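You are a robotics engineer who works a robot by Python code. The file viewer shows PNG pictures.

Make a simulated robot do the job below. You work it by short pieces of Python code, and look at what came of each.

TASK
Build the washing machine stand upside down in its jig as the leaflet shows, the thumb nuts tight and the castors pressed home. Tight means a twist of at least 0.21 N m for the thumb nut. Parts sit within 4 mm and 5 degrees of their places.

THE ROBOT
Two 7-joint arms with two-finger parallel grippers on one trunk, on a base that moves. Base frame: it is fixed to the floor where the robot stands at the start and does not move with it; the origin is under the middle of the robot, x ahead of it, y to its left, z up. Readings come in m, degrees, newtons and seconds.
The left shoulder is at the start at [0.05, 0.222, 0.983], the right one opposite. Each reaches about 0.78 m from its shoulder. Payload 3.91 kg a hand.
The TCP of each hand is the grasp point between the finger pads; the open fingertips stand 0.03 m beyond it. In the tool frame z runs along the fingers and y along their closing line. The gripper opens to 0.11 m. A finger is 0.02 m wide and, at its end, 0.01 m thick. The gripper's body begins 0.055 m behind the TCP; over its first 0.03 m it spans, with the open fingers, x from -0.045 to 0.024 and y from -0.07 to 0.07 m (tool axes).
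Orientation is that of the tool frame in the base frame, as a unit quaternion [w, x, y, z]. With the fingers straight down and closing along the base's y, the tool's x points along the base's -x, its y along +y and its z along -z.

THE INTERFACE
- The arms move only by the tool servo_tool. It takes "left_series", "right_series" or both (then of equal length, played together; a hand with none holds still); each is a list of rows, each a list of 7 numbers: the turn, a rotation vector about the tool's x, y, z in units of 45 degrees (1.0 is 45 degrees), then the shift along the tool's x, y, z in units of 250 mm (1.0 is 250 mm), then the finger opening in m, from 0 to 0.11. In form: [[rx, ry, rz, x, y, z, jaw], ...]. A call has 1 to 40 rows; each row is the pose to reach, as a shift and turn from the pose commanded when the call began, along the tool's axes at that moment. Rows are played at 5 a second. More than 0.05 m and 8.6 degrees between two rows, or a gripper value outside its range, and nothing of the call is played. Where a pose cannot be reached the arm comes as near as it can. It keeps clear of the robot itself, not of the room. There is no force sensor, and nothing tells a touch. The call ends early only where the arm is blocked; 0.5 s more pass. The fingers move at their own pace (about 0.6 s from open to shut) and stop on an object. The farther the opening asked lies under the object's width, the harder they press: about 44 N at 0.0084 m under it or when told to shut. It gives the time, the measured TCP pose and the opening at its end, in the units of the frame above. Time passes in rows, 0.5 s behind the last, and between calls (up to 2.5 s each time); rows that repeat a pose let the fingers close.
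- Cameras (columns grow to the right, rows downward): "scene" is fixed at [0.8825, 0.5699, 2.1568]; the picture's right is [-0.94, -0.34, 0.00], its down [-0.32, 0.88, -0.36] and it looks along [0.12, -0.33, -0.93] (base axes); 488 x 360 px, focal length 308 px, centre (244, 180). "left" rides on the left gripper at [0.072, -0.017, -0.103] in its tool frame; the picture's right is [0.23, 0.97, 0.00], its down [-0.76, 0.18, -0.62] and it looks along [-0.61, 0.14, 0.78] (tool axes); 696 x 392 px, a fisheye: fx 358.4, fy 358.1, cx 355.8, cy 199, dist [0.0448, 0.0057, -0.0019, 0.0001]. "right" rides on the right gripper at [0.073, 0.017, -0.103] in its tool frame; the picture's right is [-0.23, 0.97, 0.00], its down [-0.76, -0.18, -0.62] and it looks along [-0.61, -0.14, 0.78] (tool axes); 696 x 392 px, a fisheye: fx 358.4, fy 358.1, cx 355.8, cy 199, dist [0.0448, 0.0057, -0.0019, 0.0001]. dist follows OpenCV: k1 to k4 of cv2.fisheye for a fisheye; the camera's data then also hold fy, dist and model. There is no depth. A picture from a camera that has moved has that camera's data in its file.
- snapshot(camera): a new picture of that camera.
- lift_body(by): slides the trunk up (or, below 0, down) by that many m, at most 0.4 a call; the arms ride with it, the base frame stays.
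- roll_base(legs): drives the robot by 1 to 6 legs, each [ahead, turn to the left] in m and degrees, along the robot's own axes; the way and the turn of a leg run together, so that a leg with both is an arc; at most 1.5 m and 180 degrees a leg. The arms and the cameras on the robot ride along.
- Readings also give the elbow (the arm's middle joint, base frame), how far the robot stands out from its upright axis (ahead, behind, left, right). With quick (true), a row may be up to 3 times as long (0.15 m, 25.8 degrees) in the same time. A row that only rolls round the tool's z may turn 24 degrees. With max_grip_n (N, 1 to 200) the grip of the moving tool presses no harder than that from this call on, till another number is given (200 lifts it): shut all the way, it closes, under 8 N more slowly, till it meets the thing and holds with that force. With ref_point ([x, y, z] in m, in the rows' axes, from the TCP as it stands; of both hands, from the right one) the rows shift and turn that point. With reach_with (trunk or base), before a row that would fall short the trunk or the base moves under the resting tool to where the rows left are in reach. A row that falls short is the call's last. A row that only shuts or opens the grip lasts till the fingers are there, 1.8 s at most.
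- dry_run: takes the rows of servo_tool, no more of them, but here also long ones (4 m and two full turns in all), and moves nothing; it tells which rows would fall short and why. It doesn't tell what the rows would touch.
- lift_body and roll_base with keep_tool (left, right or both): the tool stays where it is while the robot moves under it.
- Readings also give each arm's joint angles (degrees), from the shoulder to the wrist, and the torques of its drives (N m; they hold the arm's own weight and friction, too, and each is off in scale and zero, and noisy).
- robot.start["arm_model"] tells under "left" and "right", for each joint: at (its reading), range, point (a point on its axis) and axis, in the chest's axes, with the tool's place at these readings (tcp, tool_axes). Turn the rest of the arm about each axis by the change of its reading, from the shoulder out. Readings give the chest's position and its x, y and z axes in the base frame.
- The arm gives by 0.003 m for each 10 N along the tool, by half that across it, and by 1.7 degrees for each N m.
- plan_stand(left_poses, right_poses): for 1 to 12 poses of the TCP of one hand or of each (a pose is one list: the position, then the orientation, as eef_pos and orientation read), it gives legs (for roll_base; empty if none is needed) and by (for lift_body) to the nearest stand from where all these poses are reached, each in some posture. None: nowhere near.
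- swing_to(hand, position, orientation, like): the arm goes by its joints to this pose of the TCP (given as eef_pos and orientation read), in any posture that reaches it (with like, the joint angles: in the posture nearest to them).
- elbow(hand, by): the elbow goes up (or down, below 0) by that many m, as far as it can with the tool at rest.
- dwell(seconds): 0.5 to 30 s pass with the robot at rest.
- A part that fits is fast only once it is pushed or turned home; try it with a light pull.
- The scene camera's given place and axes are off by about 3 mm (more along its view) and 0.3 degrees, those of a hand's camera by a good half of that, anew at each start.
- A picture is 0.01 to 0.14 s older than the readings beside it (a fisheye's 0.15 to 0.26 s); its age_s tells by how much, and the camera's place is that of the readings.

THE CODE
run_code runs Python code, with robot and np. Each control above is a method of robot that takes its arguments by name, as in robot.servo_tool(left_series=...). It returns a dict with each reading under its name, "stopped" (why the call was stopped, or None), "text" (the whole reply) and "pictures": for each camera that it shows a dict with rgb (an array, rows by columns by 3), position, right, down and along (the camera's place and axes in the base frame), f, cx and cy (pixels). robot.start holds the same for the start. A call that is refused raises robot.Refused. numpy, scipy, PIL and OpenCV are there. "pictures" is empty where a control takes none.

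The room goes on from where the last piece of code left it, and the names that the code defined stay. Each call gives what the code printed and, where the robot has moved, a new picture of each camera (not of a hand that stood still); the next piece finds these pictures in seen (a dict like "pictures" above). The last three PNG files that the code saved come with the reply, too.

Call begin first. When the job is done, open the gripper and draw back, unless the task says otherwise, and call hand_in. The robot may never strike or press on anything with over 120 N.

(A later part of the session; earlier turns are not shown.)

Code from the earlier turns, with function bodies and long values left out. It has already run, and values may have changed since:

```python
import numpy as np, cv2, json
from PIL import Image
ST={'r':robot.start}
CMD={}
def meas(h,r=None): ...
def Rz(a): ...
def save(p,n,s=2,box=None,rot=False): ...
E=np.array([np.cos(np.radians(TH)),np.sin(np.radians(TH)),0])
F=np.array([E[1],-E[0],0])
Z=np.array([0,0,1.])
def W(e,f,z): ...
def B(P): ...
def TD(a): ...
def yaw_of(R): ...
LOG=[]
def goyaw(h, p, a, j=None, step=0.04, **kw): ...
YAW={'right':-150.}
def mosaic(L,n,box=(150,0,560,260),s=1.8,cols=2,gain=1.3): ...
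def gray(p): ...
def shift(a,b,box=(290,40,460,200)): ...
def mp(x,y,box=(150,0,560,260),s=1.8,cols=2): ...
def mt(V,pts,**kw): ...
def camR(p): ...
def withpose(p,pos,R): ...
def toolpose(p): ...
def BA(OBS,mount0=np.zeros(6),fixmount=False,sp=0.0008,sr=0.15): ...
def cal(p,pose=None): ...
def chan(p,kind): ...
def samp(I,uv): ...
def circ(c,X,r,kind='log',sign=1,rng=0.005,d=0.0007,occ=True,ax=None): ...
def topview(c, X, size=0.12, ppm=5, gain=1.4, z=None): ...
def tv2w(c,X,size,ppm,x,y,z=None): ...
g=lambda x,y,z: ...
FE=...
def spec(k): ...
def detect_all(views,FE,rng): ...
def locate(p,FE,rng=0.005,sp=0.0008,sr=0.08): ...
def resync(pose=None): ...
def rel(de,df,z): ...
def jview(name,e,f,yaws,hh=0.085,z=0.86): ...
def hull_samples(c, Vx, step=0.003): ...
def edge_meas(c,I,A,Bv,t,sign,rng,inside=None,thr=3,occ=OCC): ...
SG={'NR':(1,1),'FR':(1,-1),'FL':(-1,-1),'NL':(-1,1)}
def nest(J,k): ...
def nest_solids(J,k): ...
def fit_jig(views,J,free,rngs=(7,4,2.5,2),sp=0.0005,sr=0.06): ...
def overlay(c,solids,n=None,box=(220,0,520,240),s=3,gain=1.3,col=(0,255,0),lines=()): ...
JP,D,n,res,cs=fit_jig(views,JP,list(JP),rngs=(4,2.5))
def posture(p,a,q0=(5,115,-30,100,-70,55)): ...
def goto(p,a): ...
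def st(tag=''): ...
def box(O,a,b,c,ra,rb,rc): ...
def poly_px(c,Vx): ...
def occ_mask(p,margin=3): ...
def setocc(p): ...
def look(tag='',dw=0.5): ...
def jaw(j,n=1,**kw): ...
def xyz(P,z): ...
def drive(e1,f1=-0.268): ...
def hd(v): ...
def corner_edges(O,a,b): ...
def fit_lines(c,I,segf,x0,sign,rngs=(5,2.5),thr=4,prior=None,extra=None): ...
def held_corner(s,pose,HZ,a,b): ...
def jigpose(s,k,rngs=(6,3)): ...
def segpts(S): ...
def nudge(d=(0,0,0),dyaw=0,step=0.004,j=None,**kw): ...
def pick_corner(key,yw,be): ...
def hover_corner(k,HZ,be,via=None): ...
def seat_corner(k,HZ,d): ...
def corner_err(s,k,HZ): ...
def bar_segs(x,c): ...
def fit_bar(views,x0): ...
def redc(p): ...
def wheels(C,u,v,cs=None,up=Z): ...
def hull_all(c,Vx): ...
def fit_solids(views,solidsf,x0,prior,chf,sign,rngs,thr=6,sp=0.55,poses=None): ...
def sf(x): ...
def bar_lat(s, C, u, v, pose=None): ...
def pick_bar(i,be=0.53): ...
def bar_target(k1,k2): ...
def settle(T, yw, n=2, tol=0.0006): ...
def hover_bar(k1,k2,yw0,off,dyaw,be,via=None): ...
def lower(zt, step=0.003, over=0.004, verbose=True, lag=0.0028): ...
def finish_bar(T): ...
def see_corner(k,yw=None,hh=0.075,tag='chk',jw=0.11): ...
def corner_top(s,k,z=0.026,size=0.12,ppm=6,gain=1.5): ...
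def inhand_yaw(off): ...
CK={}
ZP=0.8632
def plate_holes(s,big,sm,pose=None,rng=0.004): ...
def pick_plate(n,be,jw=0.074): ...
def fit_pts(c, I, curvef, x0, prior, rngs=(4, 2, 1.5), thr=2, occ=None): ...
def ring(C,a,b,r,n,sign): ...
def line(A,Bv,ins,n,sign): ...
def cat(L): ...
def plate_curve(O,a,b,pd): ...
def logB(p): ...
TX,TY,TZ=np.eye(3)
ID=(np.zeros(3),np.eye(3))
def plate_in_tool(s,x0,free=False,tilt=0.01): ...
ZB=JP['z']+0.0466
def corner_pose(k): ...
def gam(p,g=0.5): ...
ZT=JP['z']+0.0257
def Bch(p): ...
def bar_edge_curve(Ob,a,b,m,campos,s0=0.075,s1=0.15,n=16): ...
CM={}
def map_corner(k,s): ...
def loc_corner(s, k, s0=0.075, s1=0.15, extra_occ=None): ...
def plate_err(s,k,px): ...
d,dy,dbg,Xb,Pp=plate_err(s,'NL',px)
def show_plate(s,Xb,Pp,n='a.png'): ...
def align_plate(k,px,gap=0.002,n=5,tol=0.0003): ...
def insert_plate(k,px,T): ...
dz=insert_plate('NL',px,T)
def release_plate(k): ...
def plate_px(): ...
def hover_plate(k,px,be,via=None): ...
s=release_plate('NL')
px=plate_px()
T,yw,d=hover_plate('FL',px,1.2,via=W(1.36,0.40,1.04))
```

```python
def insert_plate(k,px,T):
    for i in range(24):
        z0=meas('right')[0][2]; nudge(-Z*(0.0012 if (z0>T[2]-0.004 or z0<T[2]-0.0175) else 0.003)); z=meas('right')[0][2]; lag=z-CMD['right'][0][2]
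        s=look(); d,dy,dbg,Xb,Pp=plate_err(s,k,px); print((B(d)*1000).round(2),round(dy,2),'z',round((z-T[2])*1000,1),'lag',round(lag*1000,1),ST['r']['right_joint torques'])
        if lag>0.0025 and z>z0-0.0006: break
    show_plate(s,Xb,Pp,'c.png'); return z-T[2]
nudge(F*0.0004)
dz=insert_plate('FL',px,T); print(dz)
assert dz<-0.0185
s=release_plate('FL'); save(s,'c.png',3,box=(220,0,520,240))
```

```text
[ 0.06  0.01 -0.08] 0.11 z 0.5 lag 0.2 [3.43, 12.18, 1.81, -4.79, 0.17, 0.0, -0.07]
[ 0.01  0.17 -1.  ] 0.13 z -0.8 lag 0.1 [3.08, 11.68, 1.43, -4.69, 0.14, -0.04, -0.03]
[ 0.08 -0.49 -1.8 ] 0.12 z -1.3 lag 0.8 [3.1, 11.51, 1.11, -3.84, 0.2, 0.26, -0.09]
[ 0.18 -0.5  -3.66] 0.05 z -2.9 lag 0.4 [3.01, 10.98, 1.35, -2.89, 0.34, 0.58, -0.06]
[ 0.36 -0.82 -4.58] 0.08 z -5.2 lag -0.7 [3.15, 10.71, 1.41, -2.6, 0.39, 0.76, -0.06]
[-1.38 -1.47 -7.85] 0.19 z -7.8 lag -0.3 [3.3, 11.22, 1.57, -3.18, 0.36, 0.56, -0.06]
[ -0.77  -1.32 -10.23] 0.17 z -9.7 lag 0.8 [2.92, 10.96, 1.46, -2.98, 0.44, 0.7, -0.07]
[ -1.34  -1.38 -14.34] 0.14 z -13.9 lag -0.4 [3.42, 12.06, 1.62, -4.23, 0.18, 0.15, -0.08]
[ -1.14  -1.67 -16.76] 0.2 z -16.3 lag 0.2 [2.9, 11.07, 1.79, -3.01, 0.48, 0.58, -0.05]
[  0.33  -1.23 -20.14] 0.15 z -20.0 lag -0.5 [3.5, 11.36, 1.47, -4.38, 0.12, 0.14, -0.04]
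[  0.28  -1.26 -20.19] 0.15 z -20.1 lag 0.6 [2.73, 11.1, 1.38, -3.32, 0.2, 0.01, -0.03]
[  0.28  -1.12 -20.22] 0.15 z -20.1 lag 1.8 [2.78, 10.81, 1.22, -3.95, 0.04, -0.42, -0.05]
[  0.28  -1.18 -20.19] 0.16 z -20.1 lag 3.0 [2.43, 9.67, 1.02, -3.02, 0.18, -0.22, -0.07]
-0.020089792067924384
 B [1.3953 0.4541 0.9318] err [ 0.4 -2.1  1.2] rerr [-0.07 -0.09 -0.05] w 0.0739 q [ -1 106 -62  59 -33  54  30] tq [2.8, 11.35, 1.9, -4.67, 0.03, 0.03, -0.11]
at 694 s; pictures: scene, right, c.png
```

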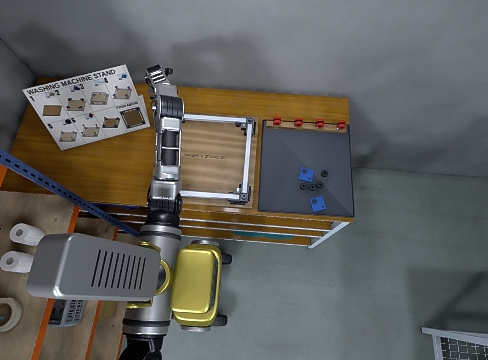

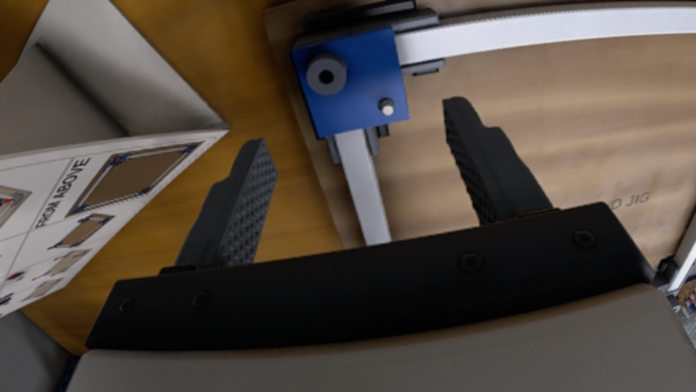

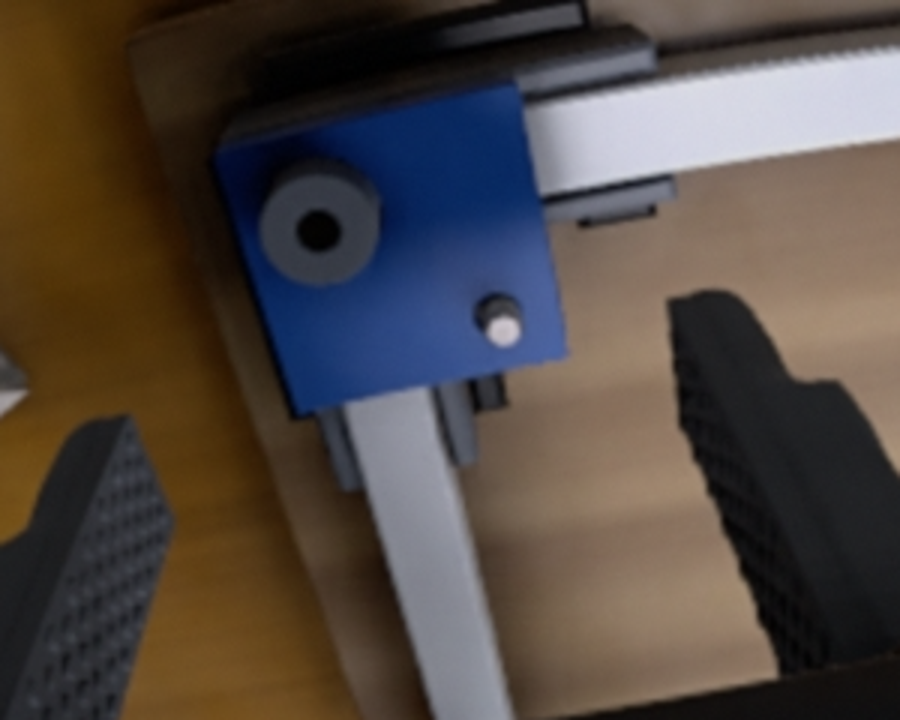

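```python
goyaw('right',rel(0.2,0.27,1.03),-225)
pick_plate('p3',0.5); px=plate_px()
T,yw,d=hover_plate('FR',px,0.85,via=W(1.04,0.40,1.04)); st()
```

```text
base [ 0.505 -0.266 16.2  ]
 B [0.7582 0.2267 0.9096] err [ 0.4  1.  -0.4] rerr [ 0.04 -0.16  0.03] w 0.0739 q [  1 114 -47 113 -79  41 109] tq [5.17, 8.07, 2.8, -0.25, 0.14, -0.05, -0.1]
holes [-0.5  0.3  0. ] [-0.3  0.4  0. ] (7.2, 5.7)
floor B [0.7579 0.2256 0.8916] err [1.  0.2 1.1] rerr [ 0.04 -0.16  0.19] w 0.0739 q [ -1 111 -46 111 -83  40 110] tq [4.75, 8.27, 3.07, -0.77, 0.01, -0.05, 0.02]
 B [0.757  0.2251 0.8929] err [ 0.1 -0.3  0.6] rerr [-0.06 -0.1   0.19] w 0.0739 q [ -1 111 -46 112 -83  40 111] tq [5.28, 8.07, 2.66, -0.43, 0.1, -0.03, -0.06]
 B [0.7565 0.2253 0.893 ] err [-0.3 -0.1  0.7] rerr [-0.06 -0.1  -0.13] w 0.0 q [ -1 111 -46 112 -83  39 111] tq [4.96, 7.91, 2.55, -0.21, 0.2, -0.05, -0.02]
TCP over floor touch 1.4565882040087352
Traceback (most recent call last):
  File "code67", line 3, in <module>
    pick_plate('p3',0.5); px=plate_px()
    ~~~~~~~~~~^^^^^^^^^^
  File "code59", line 15, in pick_plate
    assert 0.055<ST['r']['right_width']<0.063
           ^^^^^^^^^^^^^^^^^^^^^^^^^^^^^^^^^^
AssertionError
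at 709 s; pictures: scene, right, left
```

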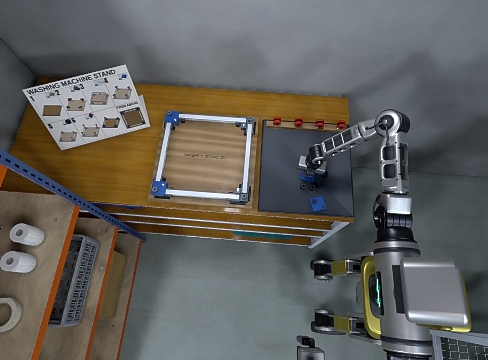

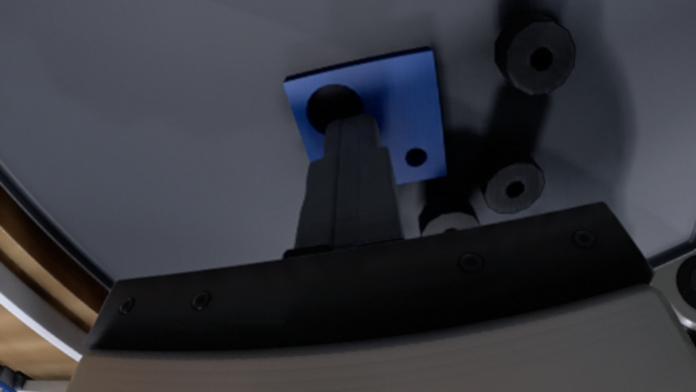

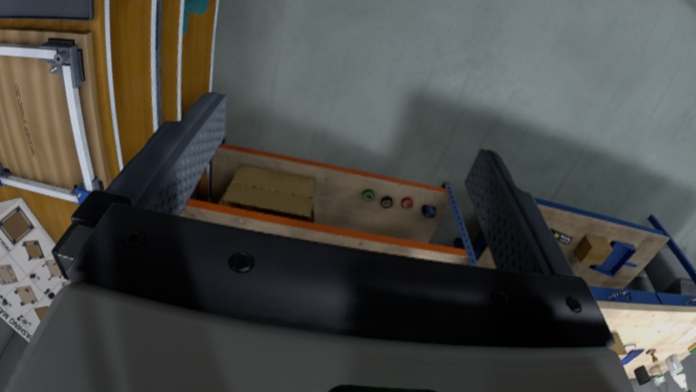

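```python
nudge(Z*0.02,step=0.007); jaw(0.074); s=look()
b2,s2,sc=plate_holes(s,FE['p3big'],FE['p3sm'],rng=0.008); print((B(b2-FE['p3big'])*1000).round(1),(B(s2-FE['p3sm'])*1000).round(1),sc,np.linalg.norm(b2-s2))
overlay(cal(s),[],'a.png',lines=np.vstack([ring(b2,E,F,0.0113,20,1)[0],ring(s2,E,F,0.0045,10,1)[0]]))
```

```text
[-7.7 -1.1  0. ] [-7.6 -1.1  0. ] (7.2, 5.7) 0.041059365043530006
at 711 s; pictures: scene, right, a.png
```

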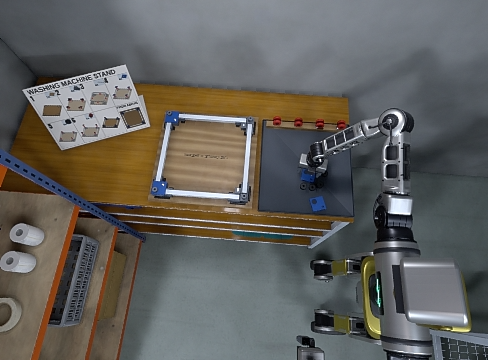

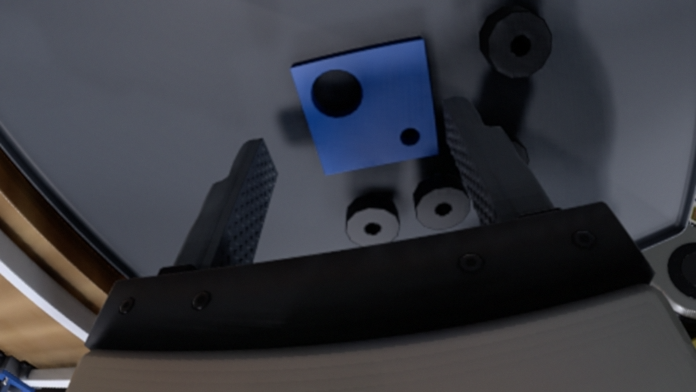

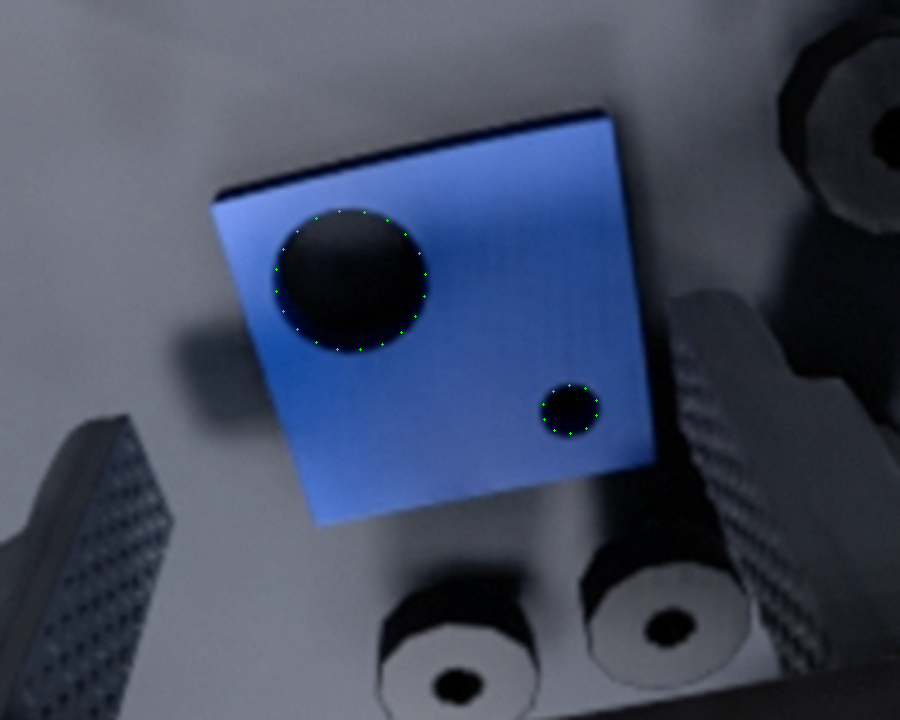

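```python
FE['p3big'],FE['p3sm']=b2,s2
def pick_plate(n,be,jw=0.072):
    big,sm=FE[n+'big'],FE[n+'sm']; C=big+(sm-big)*12.5/29; dg=hd(sm-big); dg=dg-360 if dg>0 else dg; yw=dg-45
    if be is not None: drive(be); jaw(jw); goto(xyz(C,1.0),yw)
    goyaw('right',xyz(C,0.91),yw,step=0.02,j=jw); s=look('pickplate'); st()
    b2,s2,sc=plate_holes(s,big,sm); print('holes',(B(b2-big)*1000).round(1),(B(s2-sm)*1000).round(1),sc)
    dd=0.5*(b2-big+s2-sm); assert np.linalg.norm(dd)<0.0025
    nudge(xyz(C+dd,0.889)-toolpose(s)[0],step=0.006)
    s=look(); nudge(Z*(0.8853-toolpose(s)[0][2])); s1=look(); st()
    if toolpose(s1)[0][2]>0.8865: nudge(-Z*0.0012); s1=look(); st()
    assert toolpose(s1)[0][2]<0.8872
    jaw(0.0); s2=look(); st()
    assert 0.055<ST['r']['right_width']<0.063
    nudge(Z*0.02,step=0.007); goyaw('right',xyz(CMD['right'][0],1.03),yw,step=0.025); s3=look(); st()
    mosaic([s1,s2,s3],'b.png',box=(220,0,520,250),s=1.9,cols=3,gain=1.2)
pick_plate('p3',None); px=plate_px()
T,yw,d=hover_plate('FR',px,0.85,via=W(1.04,0.40,1.04)); st()
```

```text
B [0.75   0.2257 0.9108] err [-0.2  1.1  0.8] rerr [-0.02 -0.26  0.14] w 0.0722 q [  1 115 -49 114 -80  39 109] tq [4.73, 7.99, 2.65, -0.79, 0.14, -0.03, -0.04]
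holes [-1.1  0.   0. ] [-1.1 -0.1  0. ] (7.1, 5.7)
 B [0.7484 0.2242 0.8853] err [-0.8  0.1 -0.6] rerr [-0.02 -0.26  0.14] w 0.0722 q [ -2 111 -48 112 -84  38 111] tq [5.0, 8.4, 2.69, -0.23, 0.14, -0.07, -0.09]
 B [0.7484 0.2238 0.8853] err [-0.8 -0.3 -0.6] rerr [-0.02 -0.26  0.14] w 0.0582 q [ -2 111 -48 112 -84  38 111] tq [5.16, 8.26, 2.7, -0.45, 0.15, 0.01, -0.09]
 B [0.7474 0.2227 1.0319] err [-1.9 -1.4  1.9] rerr [-0.02 -0.26  0.14] w 0.0582 q [ 16 132 -48 119 -60  52  96] tq [3.1, 6.71, 2.88, -2.36, 0.1, -0.06, -0.03]
plate in tool [ 12.58 -12.43  20.98   0.21] 81 0.25
plate in tool [ 12.42 -12.56  21.32   0.14] 77 0.3
contact TCP [1.0402 0.4538 0.9515] -360.3113564088822
base [ 0.848 -0.272 16.2  ]
 err [-1.55  2.6   3.98] yaw 0.03 (array([ 0.18, -1.61, -0.04]), 27, 0.13)
 err [-0.25  0.72  2.07] yaw 0.04 (array([ 0.07, -0.88,  0.01]), 27, 0.13)
 err [-0.49 -0.43  2.05] yaw -0.02 (array([-0.72, -0.17, -0.01]), 27, 0.09)
 err [ 0.72 -0.22  2.68] yaw 0.01 (array([ 0.45, -0.43,  0.02]), 28, 0.1)
 err [-0.39 -0.16  2.77] yaw -0.0 (array([ 0.08, -0.61, -0.03]), 27, 0.13)
 B [1.0403 0.4532 0.9545] err [-0.  -0.   0.4] rerr [ 0.13 -0.1   0.05] w 0.0582 q [  1 108 -57  60 -39  58 125] tq [3.58, 11.93, 2.2, -4.44, 0.12, -0.02, -0.04]
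at 733 s; pictures: scene, right, left, b.png, a.png
```

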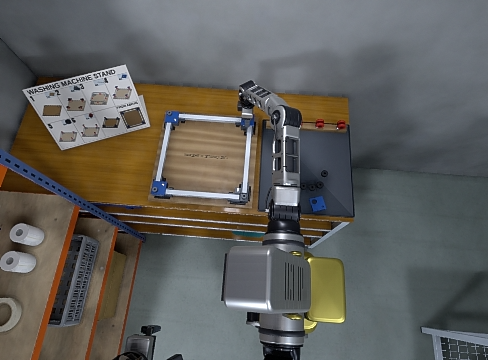

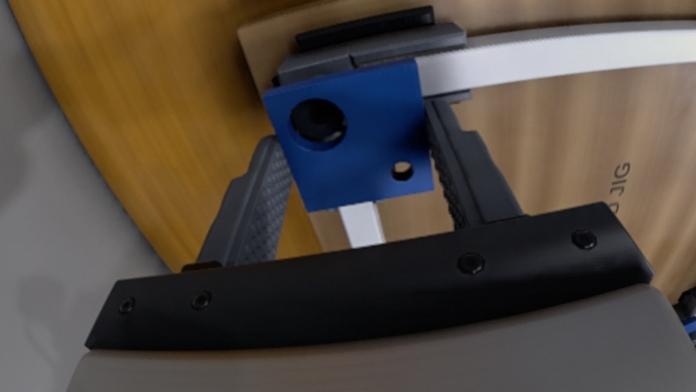

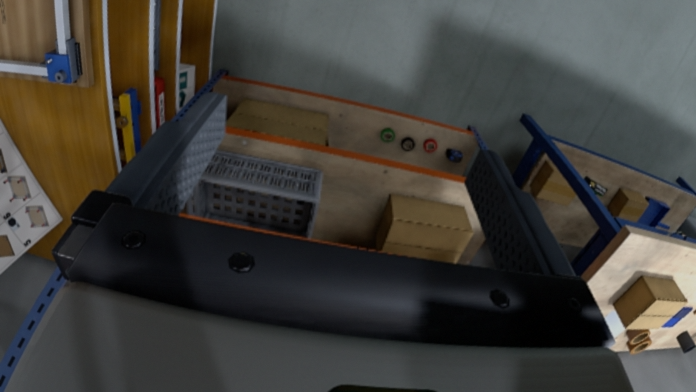

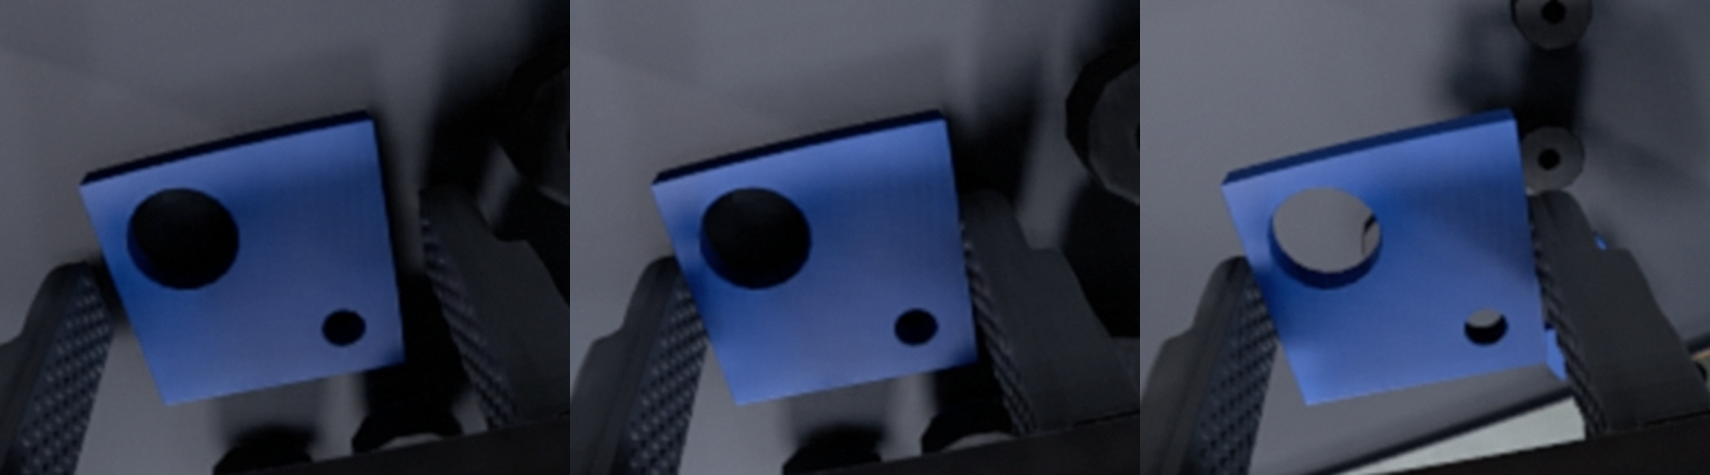

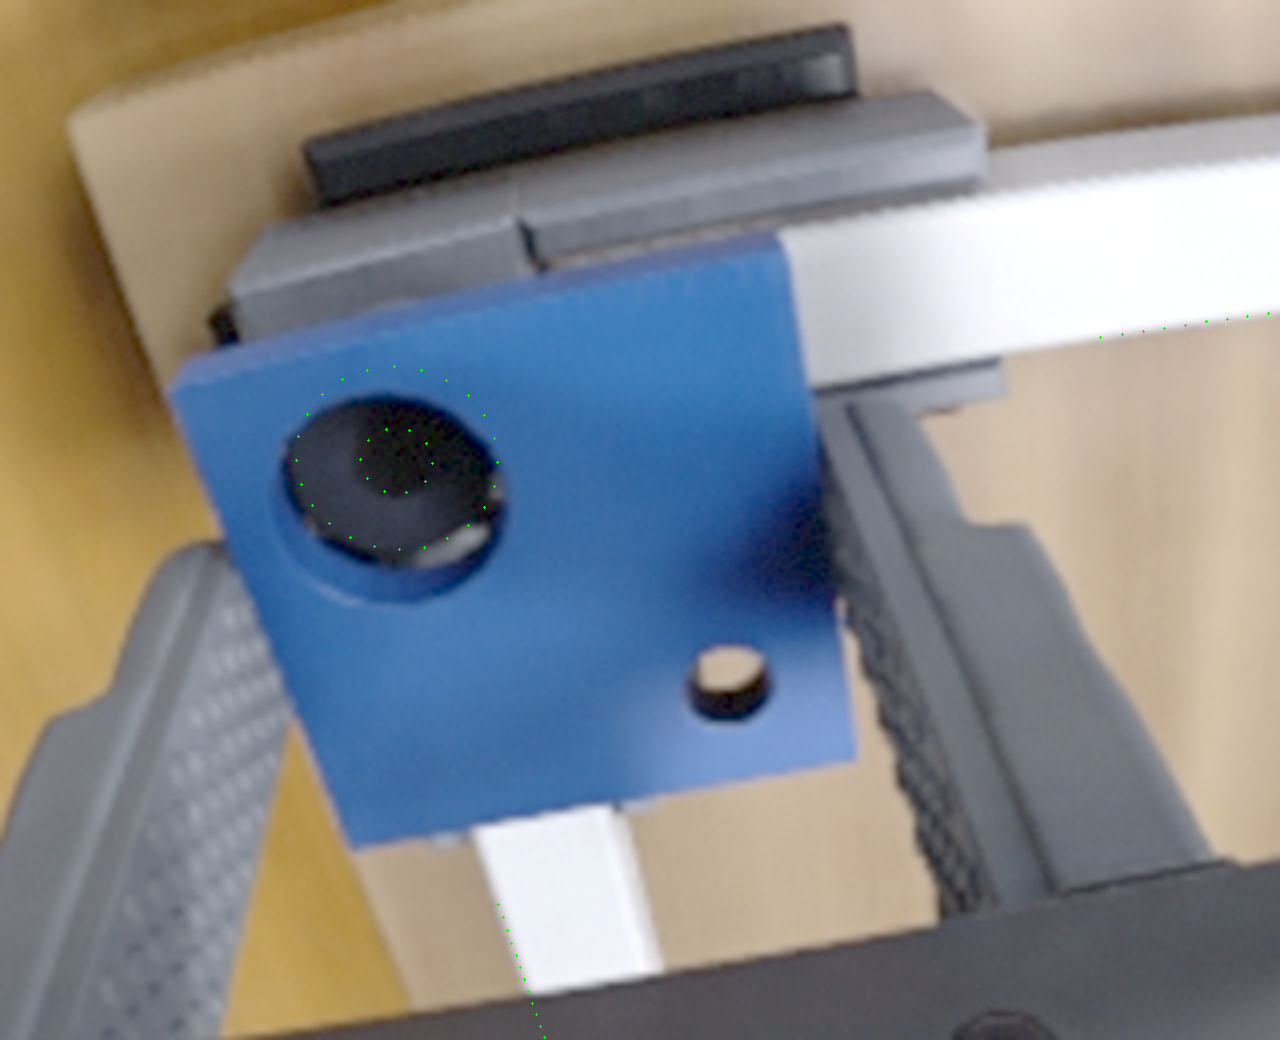

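```python
dz=insert_plate('FR',px,T); print(dz)
assert dz<-0.0185
s=release_plate('FR'); save(s,'c.png',3,box=(220,0,520,240))
goyaw('right',rel(0.2,0.27,1.03),-270)
pick_plate('p4',0.42); px=plate_px()
T,yw,d=hover_plate('NR',px,0.73); st()
```

```text
[0.85 0.9  0.47] 0.02 z 0.8 lag -0.6 [3.7, 12.24, 1.99, -4.56, 0.16, -0.02, -0.07]
[ 0.53 -0.1   0.26] 0.07 z 0.6 lag 0.4 [3.16, 11.38, 2.07, -4.2, 0.1, 0.03, -0.06]
[ 1.26  0.37 -1.71] 0.03 z 0.6 lag 1.6 [4.46, 11.52, 1.94, -4.45, 0.35, 0.15, -0.08]
[ 0.45 -0.12 -3.02] 0.02 z -3.1 lag -0.9 [3.48, 12.03, 2.1, -4.01, 0.18, -0.05, -0.09]
[ 0.32 -0.07 -4.48] 0.04 z -4.6 lag -1.2 [3.47, 11.74, 2.26, -4.6, 0.14, 0.01, -0.06]
[ 0.83 -1.23 -7.96] 0.07 z -7.9 lag -1.5 [3.09, 11.36, 2.08, -4.29, 0.16, 0.01, -0.02]
[-0.45 -1.33 -9.54] 0.08 z -9.6 lag -0.2 [3.94, 11.71, 1.85, -4.44, 0.1, -0.05, -0.03]
[ -0.41  -1.76 -12.77] 0.05 z -12.0 lag 0.4 [3.62, 11.75, 1.75, -4.22, 0.16, 0.0, -0.06]
[ -0.69  -1.82 -15.37] 0.07 z -15.2 lag 0.2 [3.91, 12.38, 2.1, -4.28, 0.15, -0.02, -0.05]
[  0.44  -1.56 -18.9 ] 0.02 z -18.7 lag -0.3 [4.42, 12.0, 1.62, -4.31, 0.13, 0.03, -0.07]
[  0.83  -2.23 -20.78] 0.05 z -20.7 lag -1.1 [3.89, 11.61, 1.77, -4.34, 0.15, -0.01, -0.08]
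[  0.89  -2.2  -20.87] 0.07 z -20.8 lag 0.0 [3.51, 11.35, 1.71, -3.53, 0.19, 0.02, -0.03]
[  0.88  -2.2  -20.87] 0.07 z -20.8 lag 1.2 [3.17, 9.83, 1.47, -2.56, 0.28, -0.22, -0.11]
[  0.89  -2.17 -20.9 ] 0.02 z -20.8 lag 2.4 [2.78, 9.18, 1.24, -2.44, 0.13, -0.3, -0.04]
[  0.92  -2.11 -20.9 ] 0.03 z -20.8 lag 3.6 [2.32, 8.39, 1.21, -2.26, 0.07, -0.41, -0.08]
-0.020792277895105626
 B [1.0407 0.4522 0.9293] err [ 0.4 -1.  -0.9] rerr [ 0.24 -0.08 -0.06] w 0.0739 q [  0 104 -56  59 -40  56 126] tq [3.93, 11.39, 1.84, -3.2, 0.22, -0.15, -0.03]
base [ 0.405 -0.268 16.6  ]
 B [0.7065 0.0913 0.909 ] err [-1.9 -1.3 -1. ] rerr [-0.   -0.16 -0.14] w 0.0722 q [-38 104   7 124 -99  58 116] tq [8.17, 4.74, 3.38, 1.66, 0.14, -0.01, -0.04]
holes [-1.1  0.7  0. ] [-1.2  0.6  0. ] (6.9, 6.4)
 B [0.7105 0.0924 0.8854] err [ 1.  -1.9  0.5] rerr [-0.   -0.16 -0.14] w 0.0722 q [ -48  107   11  122 -101   52  118] tq [8.49, 4.24, 3.07, 1.62, 0.12, -0.06, -0.07]
 B [0.7106 0.0923 0.8854] err [ 1.1 -2.   0.5] rerr [-0.   -0.16 -0.14] w 0.0581 q [ -48  107   11  122 -101   52  118] tq [8.1, 4.57, 3.51, 1.42, 0.13, -0.04, -0.03]
 B [0.7087 0.0953 1.0301] err [-0.8  1.   0.1] rerr [-0.   -0.16 -0.14] w 0.0581 q [  3 108 -10 128 -80  74 109] tq [6.1, 6.25, 3.76, -0.56, 0.1, -0.12, -0.04]
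plate in tool [ 12.26 -12.56  21.14  -0.12] 82 0.21
plate in tool [ 12.16 -12.69  21.07  -0.3 ] 55 0.22
contact TCP [1.0432 0.0987 0.9517] -90.64419072583331
base [ 0.733 -0.266 16.   ]
 err [-1.54 -0.86  4.49] yaw -0.23 (array([0.81, 0.28, 0.01]), 28, 0.1)
 err [-0.85  0.09  1.96] yaw -0.17 (array([ 0.81,  0.64, -0.02]), 28, 0.13)
 err [0.01 0.25 1.2 ] yaw -0.23 (array([1.2 , 0.23, 0.01]), 27, 0.15)
 B [1.0448 0.0991 0.9526] err [ 1.2  0.5 -0.9] rerr [-0.07 -0.09 -0.24] w 0.0581 q [-19 102  -2 126 -93  66 -51] tq [7.46, 6.12, 3.5, 0.91, 0.16, -0.05, -0.02]
at 784 s; pictures: scene, right, left, c.png, b.png, a.png
```

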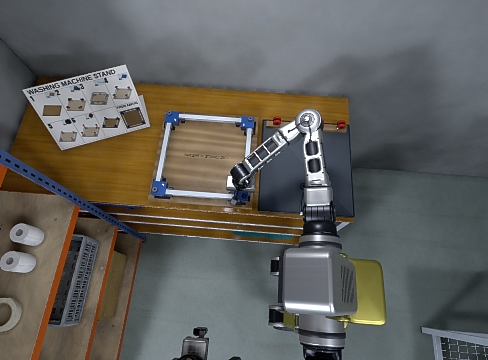

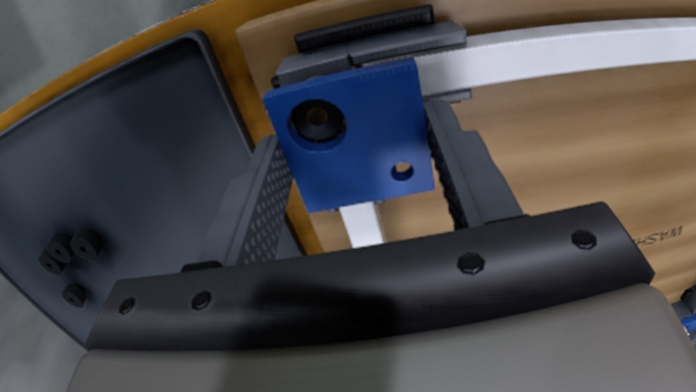

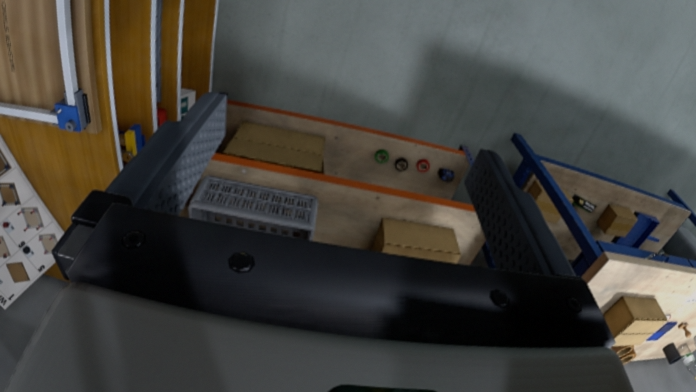

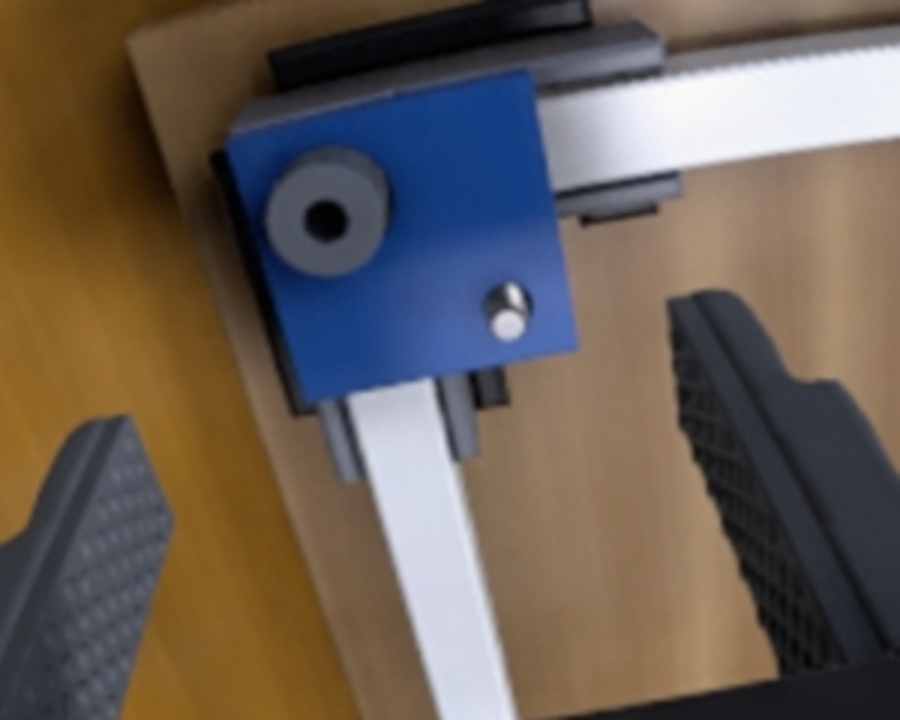

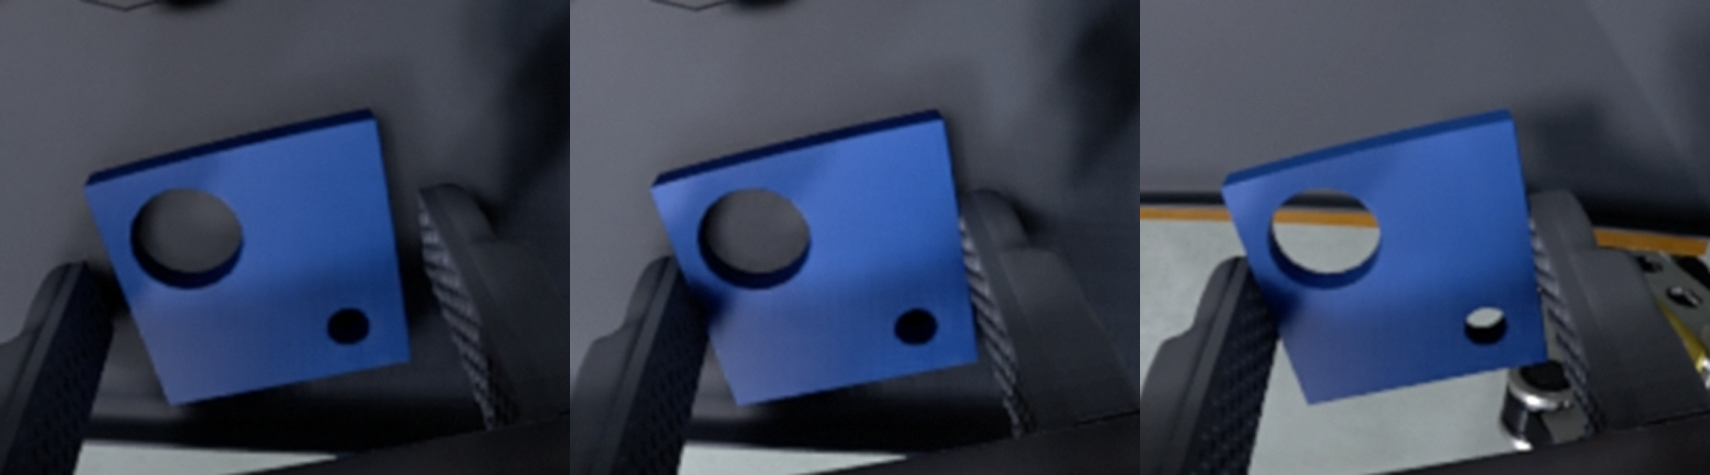

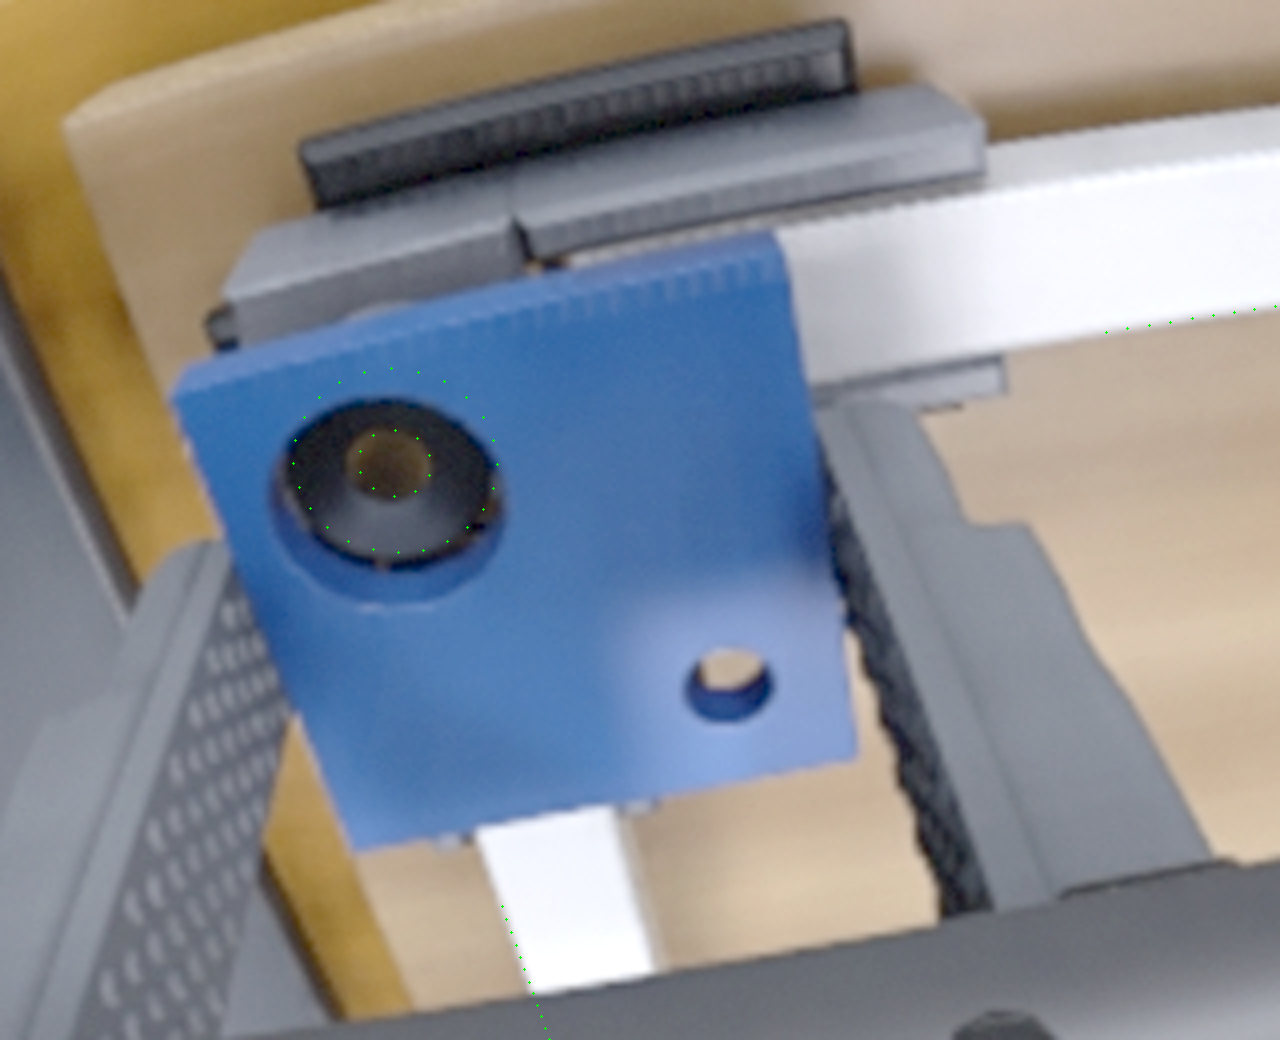

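```python
dz=insert_plate('NR',px,T); print(dz)
assert dz<-0.0185
s=release_plate('NR')
NV=[see_corner('NR',a,hh=0.06,tag='stud') for a in (-45,-135,-225)]
mosaic([gam(p,0.7) for p in NV],'a.png',box=(260,20,470,200),s=2.7,cols=3,gain=1.1)
```

```text
[0.02 0.34 0.05] -0.21 z -0.4 lag -1.0 [7.77, 5.7, 3.66, 0.81, 0.16, -0.05, -0.1]
[ 0.06 -0.1  -0.99] -0.24 z -0.2 lag 0.4 [7.54, 6.29, 3.9, 0.8, 0.19, -0.09, -0.07]
[-0.05  0.16 -2.44] -0.2 z -2.6 lag -0.8 [7.22, 6.02, 3.82, 0.98, 0.15, -0.06, -0.05]
[-0.13  0.13 -2.44] -0.19 z -2.7 lag 0.3 [7.29, 6.26, 3.89, 1.02, 0.23, -0.04, -0.03]
[ 0.17 -0.24 -2.94] -0.24 z -3.6 lag 0.6 [7.47, 5.83, 3.84, 1.06, 0.19, -0.1, -0.07]
[ 0.01 -0.08 -3.96] -0.15 z -3.1 lag 2.3 [7.82, 6.1, 3.66, 1.18, 0.1, -0.09, -0.05]
[ 0.42 -0.64 -6.99] -0.21 z -6.9 lag -0.3 [7.42, 5.95, 3.97, 1.05, 0.27, -0.24, -0.05]
[  1.11  -0.44 -10.24] -0.19 z -10.6 lag -1.0 [7.29, 5.53, 3.88, 0.93, 0.23, -0.07, -0.05]
[  1.32  -0.53 -12.5 ] -0.18 z -12.6 lag 0.0 [7.55, 5.98, 3.92, 0.96, 0.17, -0.11, -0.08]
[ -0.1   -0.39 -15.68] -0.14 z -15.3 lag 0.3 [7.59, 5.32, 3.52, 0.67, 0.16, -0.07, -0.04]
[  1.17  -0.89 -18.18] -0.27 z -17.4 lag 1.2 [7.69, 5.44, 3.8, 0.98, 0.18, -0.05, -0.06]
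[  0.26  -0.54 -19.68] -0.19 z -18.9 lag 0.9 [7.82, 5.94, 3.71, 0.98, 0.16, -0.07, -0.07]
[ -0.29  -0.66 -19.59] -0.19 z -19.5 lag 1.5 [7.01, 6.18, 3.79, 1.09, 0.16, -0.13, -0.08]
[ -0.14  -0.73 -20.13] -0.17 z -19.9 lag 2.3 [7.37, 4.84, 3.36, 1.16, 0.12, -0.18, -0.08]
[ 2.00e-02 -7.10e-01 -2.01e+01] -0.16 z -20.0 lag 3.4 [5.87, 5.45, 2.8, 0.19, -0.18, -0.23, -0.02]
-0.0199590204486656
 B [1.0437 0.0984 0.9318] err [ 0.1 -0.2  0.6] rerr [-0.09  0.07 -0.15] w 0.074 q [-29 102   3 124 -96  62 -50] tq [6.39, 5.59, 3.8, 1.03, 0.18, -0.06, -0.03]
at 811 s; pictures: scene, right, c.png, a.png
```

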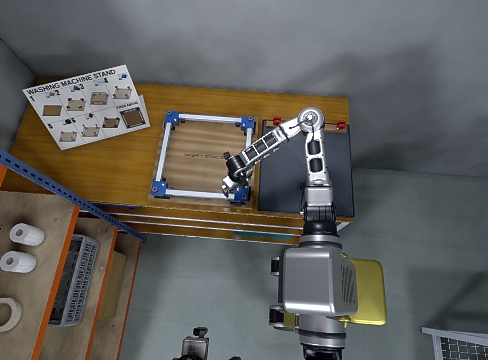

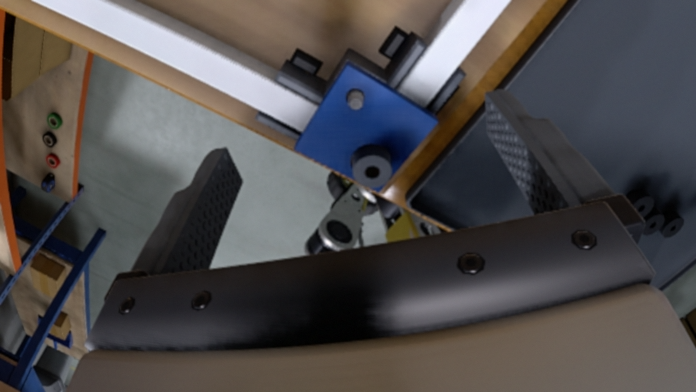

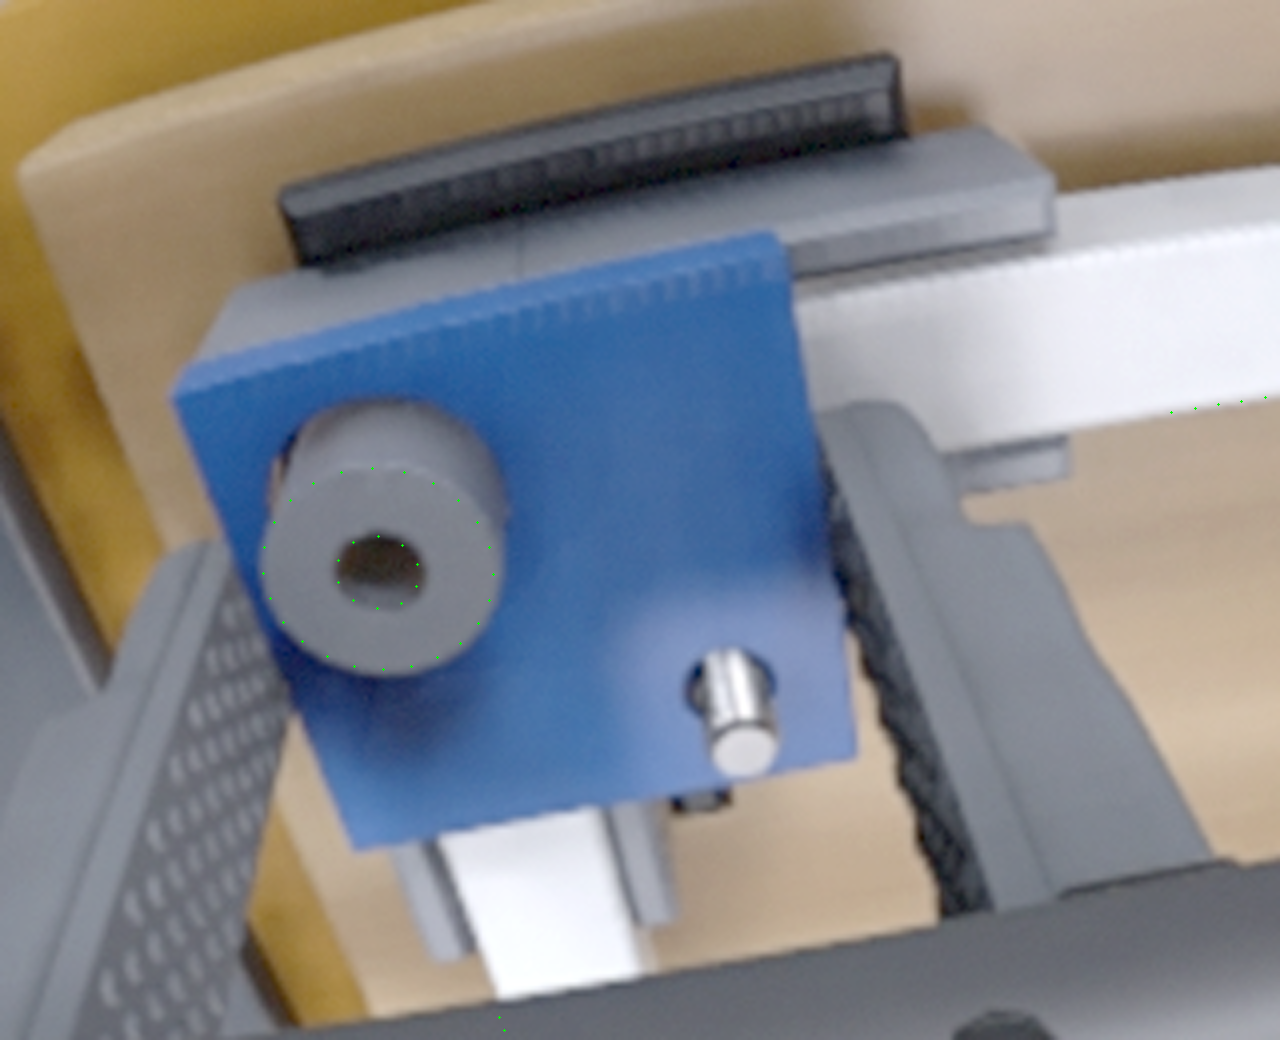

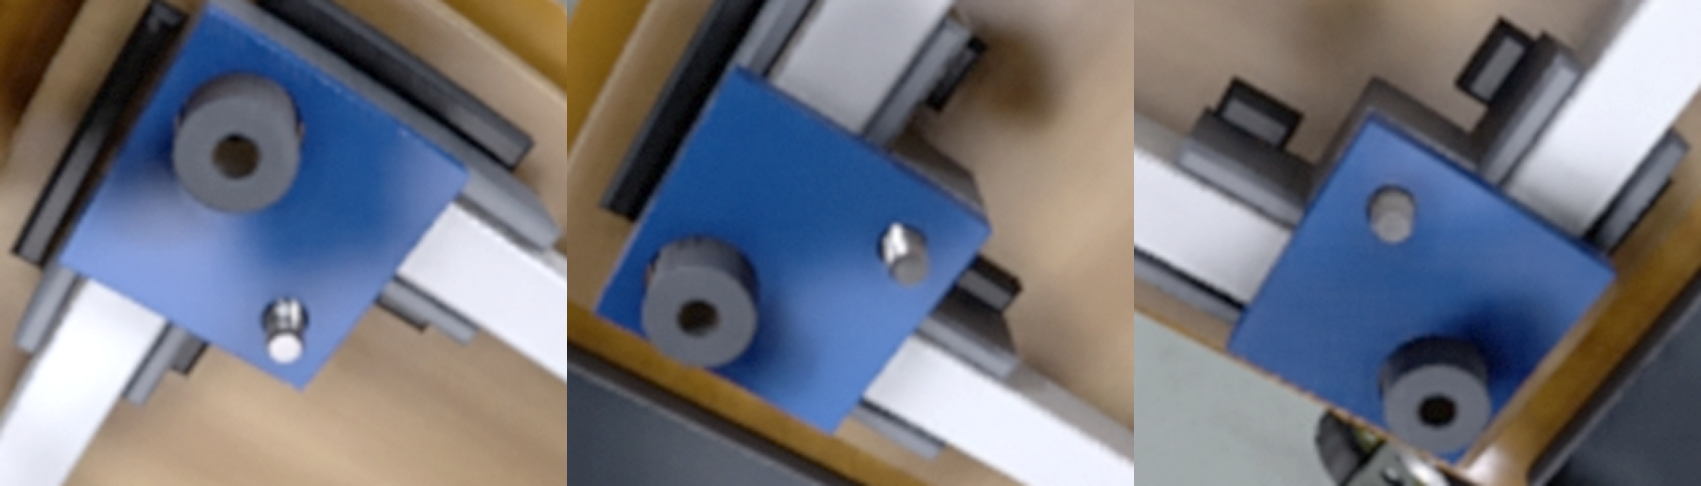

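```python
NVc=[cal(p) for p in NV]; kw=dict(box=(260,20,470,200),s=2.7,cols=3)
print('stud',mt(NVc,[(285,346),(908,268),(1391,222)],**kw)); print('boss',mt(NVc,[(236,156),(698,317),(1436,410)],**kw))
print('plate corner',mt(NVc,[(301,390),(990,232),(1367,120)],**kw))
ZN=0.8747
def nut_in_tool(s,x0,zt):
    c=cal(s,ID); I=np.log(s['rgb'].astype(np.float32).mean(2)+5)*60
    def cf(x):
        C=np.array([x[0],x[1],x[2]])/1000
        return ring(C,TX,TY,x[3]/1000,24,1)
    x,n,res=fit_pts(c,I,cf,[x0[0],x0[1],zt,4.1],np.array([3,3,0.01,0.3]),rngs=(5,2.5,1.5),thr=1.5)
    return x,n,res,cf(x)[0]
def pick_nut(n,be,yw=-180,depth=0.012):
    X=FE[n]; drive(be); jaw(0.042); goto(xyz(X,1.0),yw); goyaw('right',xyz(X,0.912),yw,step=0.02); s=look('picknut'); st()
    o=circ(cal(s),X,0.004,occ=False); print('nut',(B(o[0]-X)*1000).round(1),o[1]); assert np.linalg.norm(o[0]-X)<0.0035
    nudge(xyz(o[0],ZN+0.03-depth+0.003)-toolpose(s)[0],step=0.006)
    for i in range(4):
        s1=look(); t=toolpose(s1)[0]; o=circ(cal(s1),o[0],0.004,occ=False,rng=0.003); d=xyz(o[0],ZN+0.03-depth)-t; print(' d',(B(d)*1000).round(1),round(o[1],1))
        if np.linalg.norm(d[:2])<0.0006 and abs(d[2])<0.0012 or i==3: break
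        nudge(d*0.9)
    jaw(0.0); s2=look(); st(); hz=(toolpose(s2)[0][2]-ZN)*1000
    assert 0.026<ST['r']['right_width']<0.032
    nudge(Z*0.03,step=0.008); goyaw('right',xyz(CMD['right'][0],1.03),yw,step=0.025); s3=look(); st()
    xs=[nut_in_tool(s,[0,0],hz) for s in (s2,s3)]
    for x in xs: print('in tool',x[0].round(2),x[1:3])
    Image.fromarray(np.hstack([overlay(gam(cal(s,ID)),[],box=(280,70,440,230),s=3.5,gain=1.2,lines=x[3] if x else []) for s,x in ((s1,None),(s2,xs[0]),(s3,xs[1]))])).save('b.png')
    return xs[1][0][:3]
goyaw('right',rel(0.24,0.22,1.03),-180)
nx=pick_nut('n1',0.5)
```

```text
stud (array([1.0601, 0.1162, 0.919 ]), [1.0, 1.0, 0.6])
boss (array([1.0311, 0.0868, 0.9214]), [0.8, 0.8, 0.5])
plate corner (array([1.0723, 0.1282, 0.9097]), [0.9, 1.0, 0.9])
base [ 0.502 -0.267 16.2  ]
 B [0.7737 0.1657 0.9116] err [ 0.8 -0.8 -0.4] rerr [ 0.2   0.26 -0.13] w 0.0417 q [  2 108 -40 121 -93  49  26] tq [6.03, 7.98, 3.18, 1.01, 0.14, -0.06, -0.01]
nut [ 0.4 -0.1  0. ] 8.302900314331055
 d [-0.2 -0.7 -2.5] 7.2
 d [ 0.6 -0.6 -0.8] 7.4
 d [-0.7  0.4 -0.5] 7.7
 d [-0.7  0.4 -0.6] 7.7
 B [0.7733 0.1654 0.8936] err [ 0.6 -0.6  0.8] rerr [ 0.2   0.26 -0.13] w 0.0276 q [  0 104 -40 119 -97  49  27] tq [5.5, 7.81, 3.29, 0.84, 0.15, -0.05, -0.05]
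 B [0.7712 0.1668 1.0298] err [-1.4  0.8 -0.2] rerr [ 0.2   0.26 -0.13] w 0.0276 q [ 16 124 -38 126 -70  57  14] tq [3.77, 6.62, 3.17, -1.95, 0.06, -0.14, -0.03]
in tool [-1.36 -0.44 18.66  4.43] (24, 0.18625479976969123)
in tool [-1.3  -0.46 18.66  4.44] (24, 0.1480119669845932)
at 829 s; pictures: scene, right, left, b.png
```

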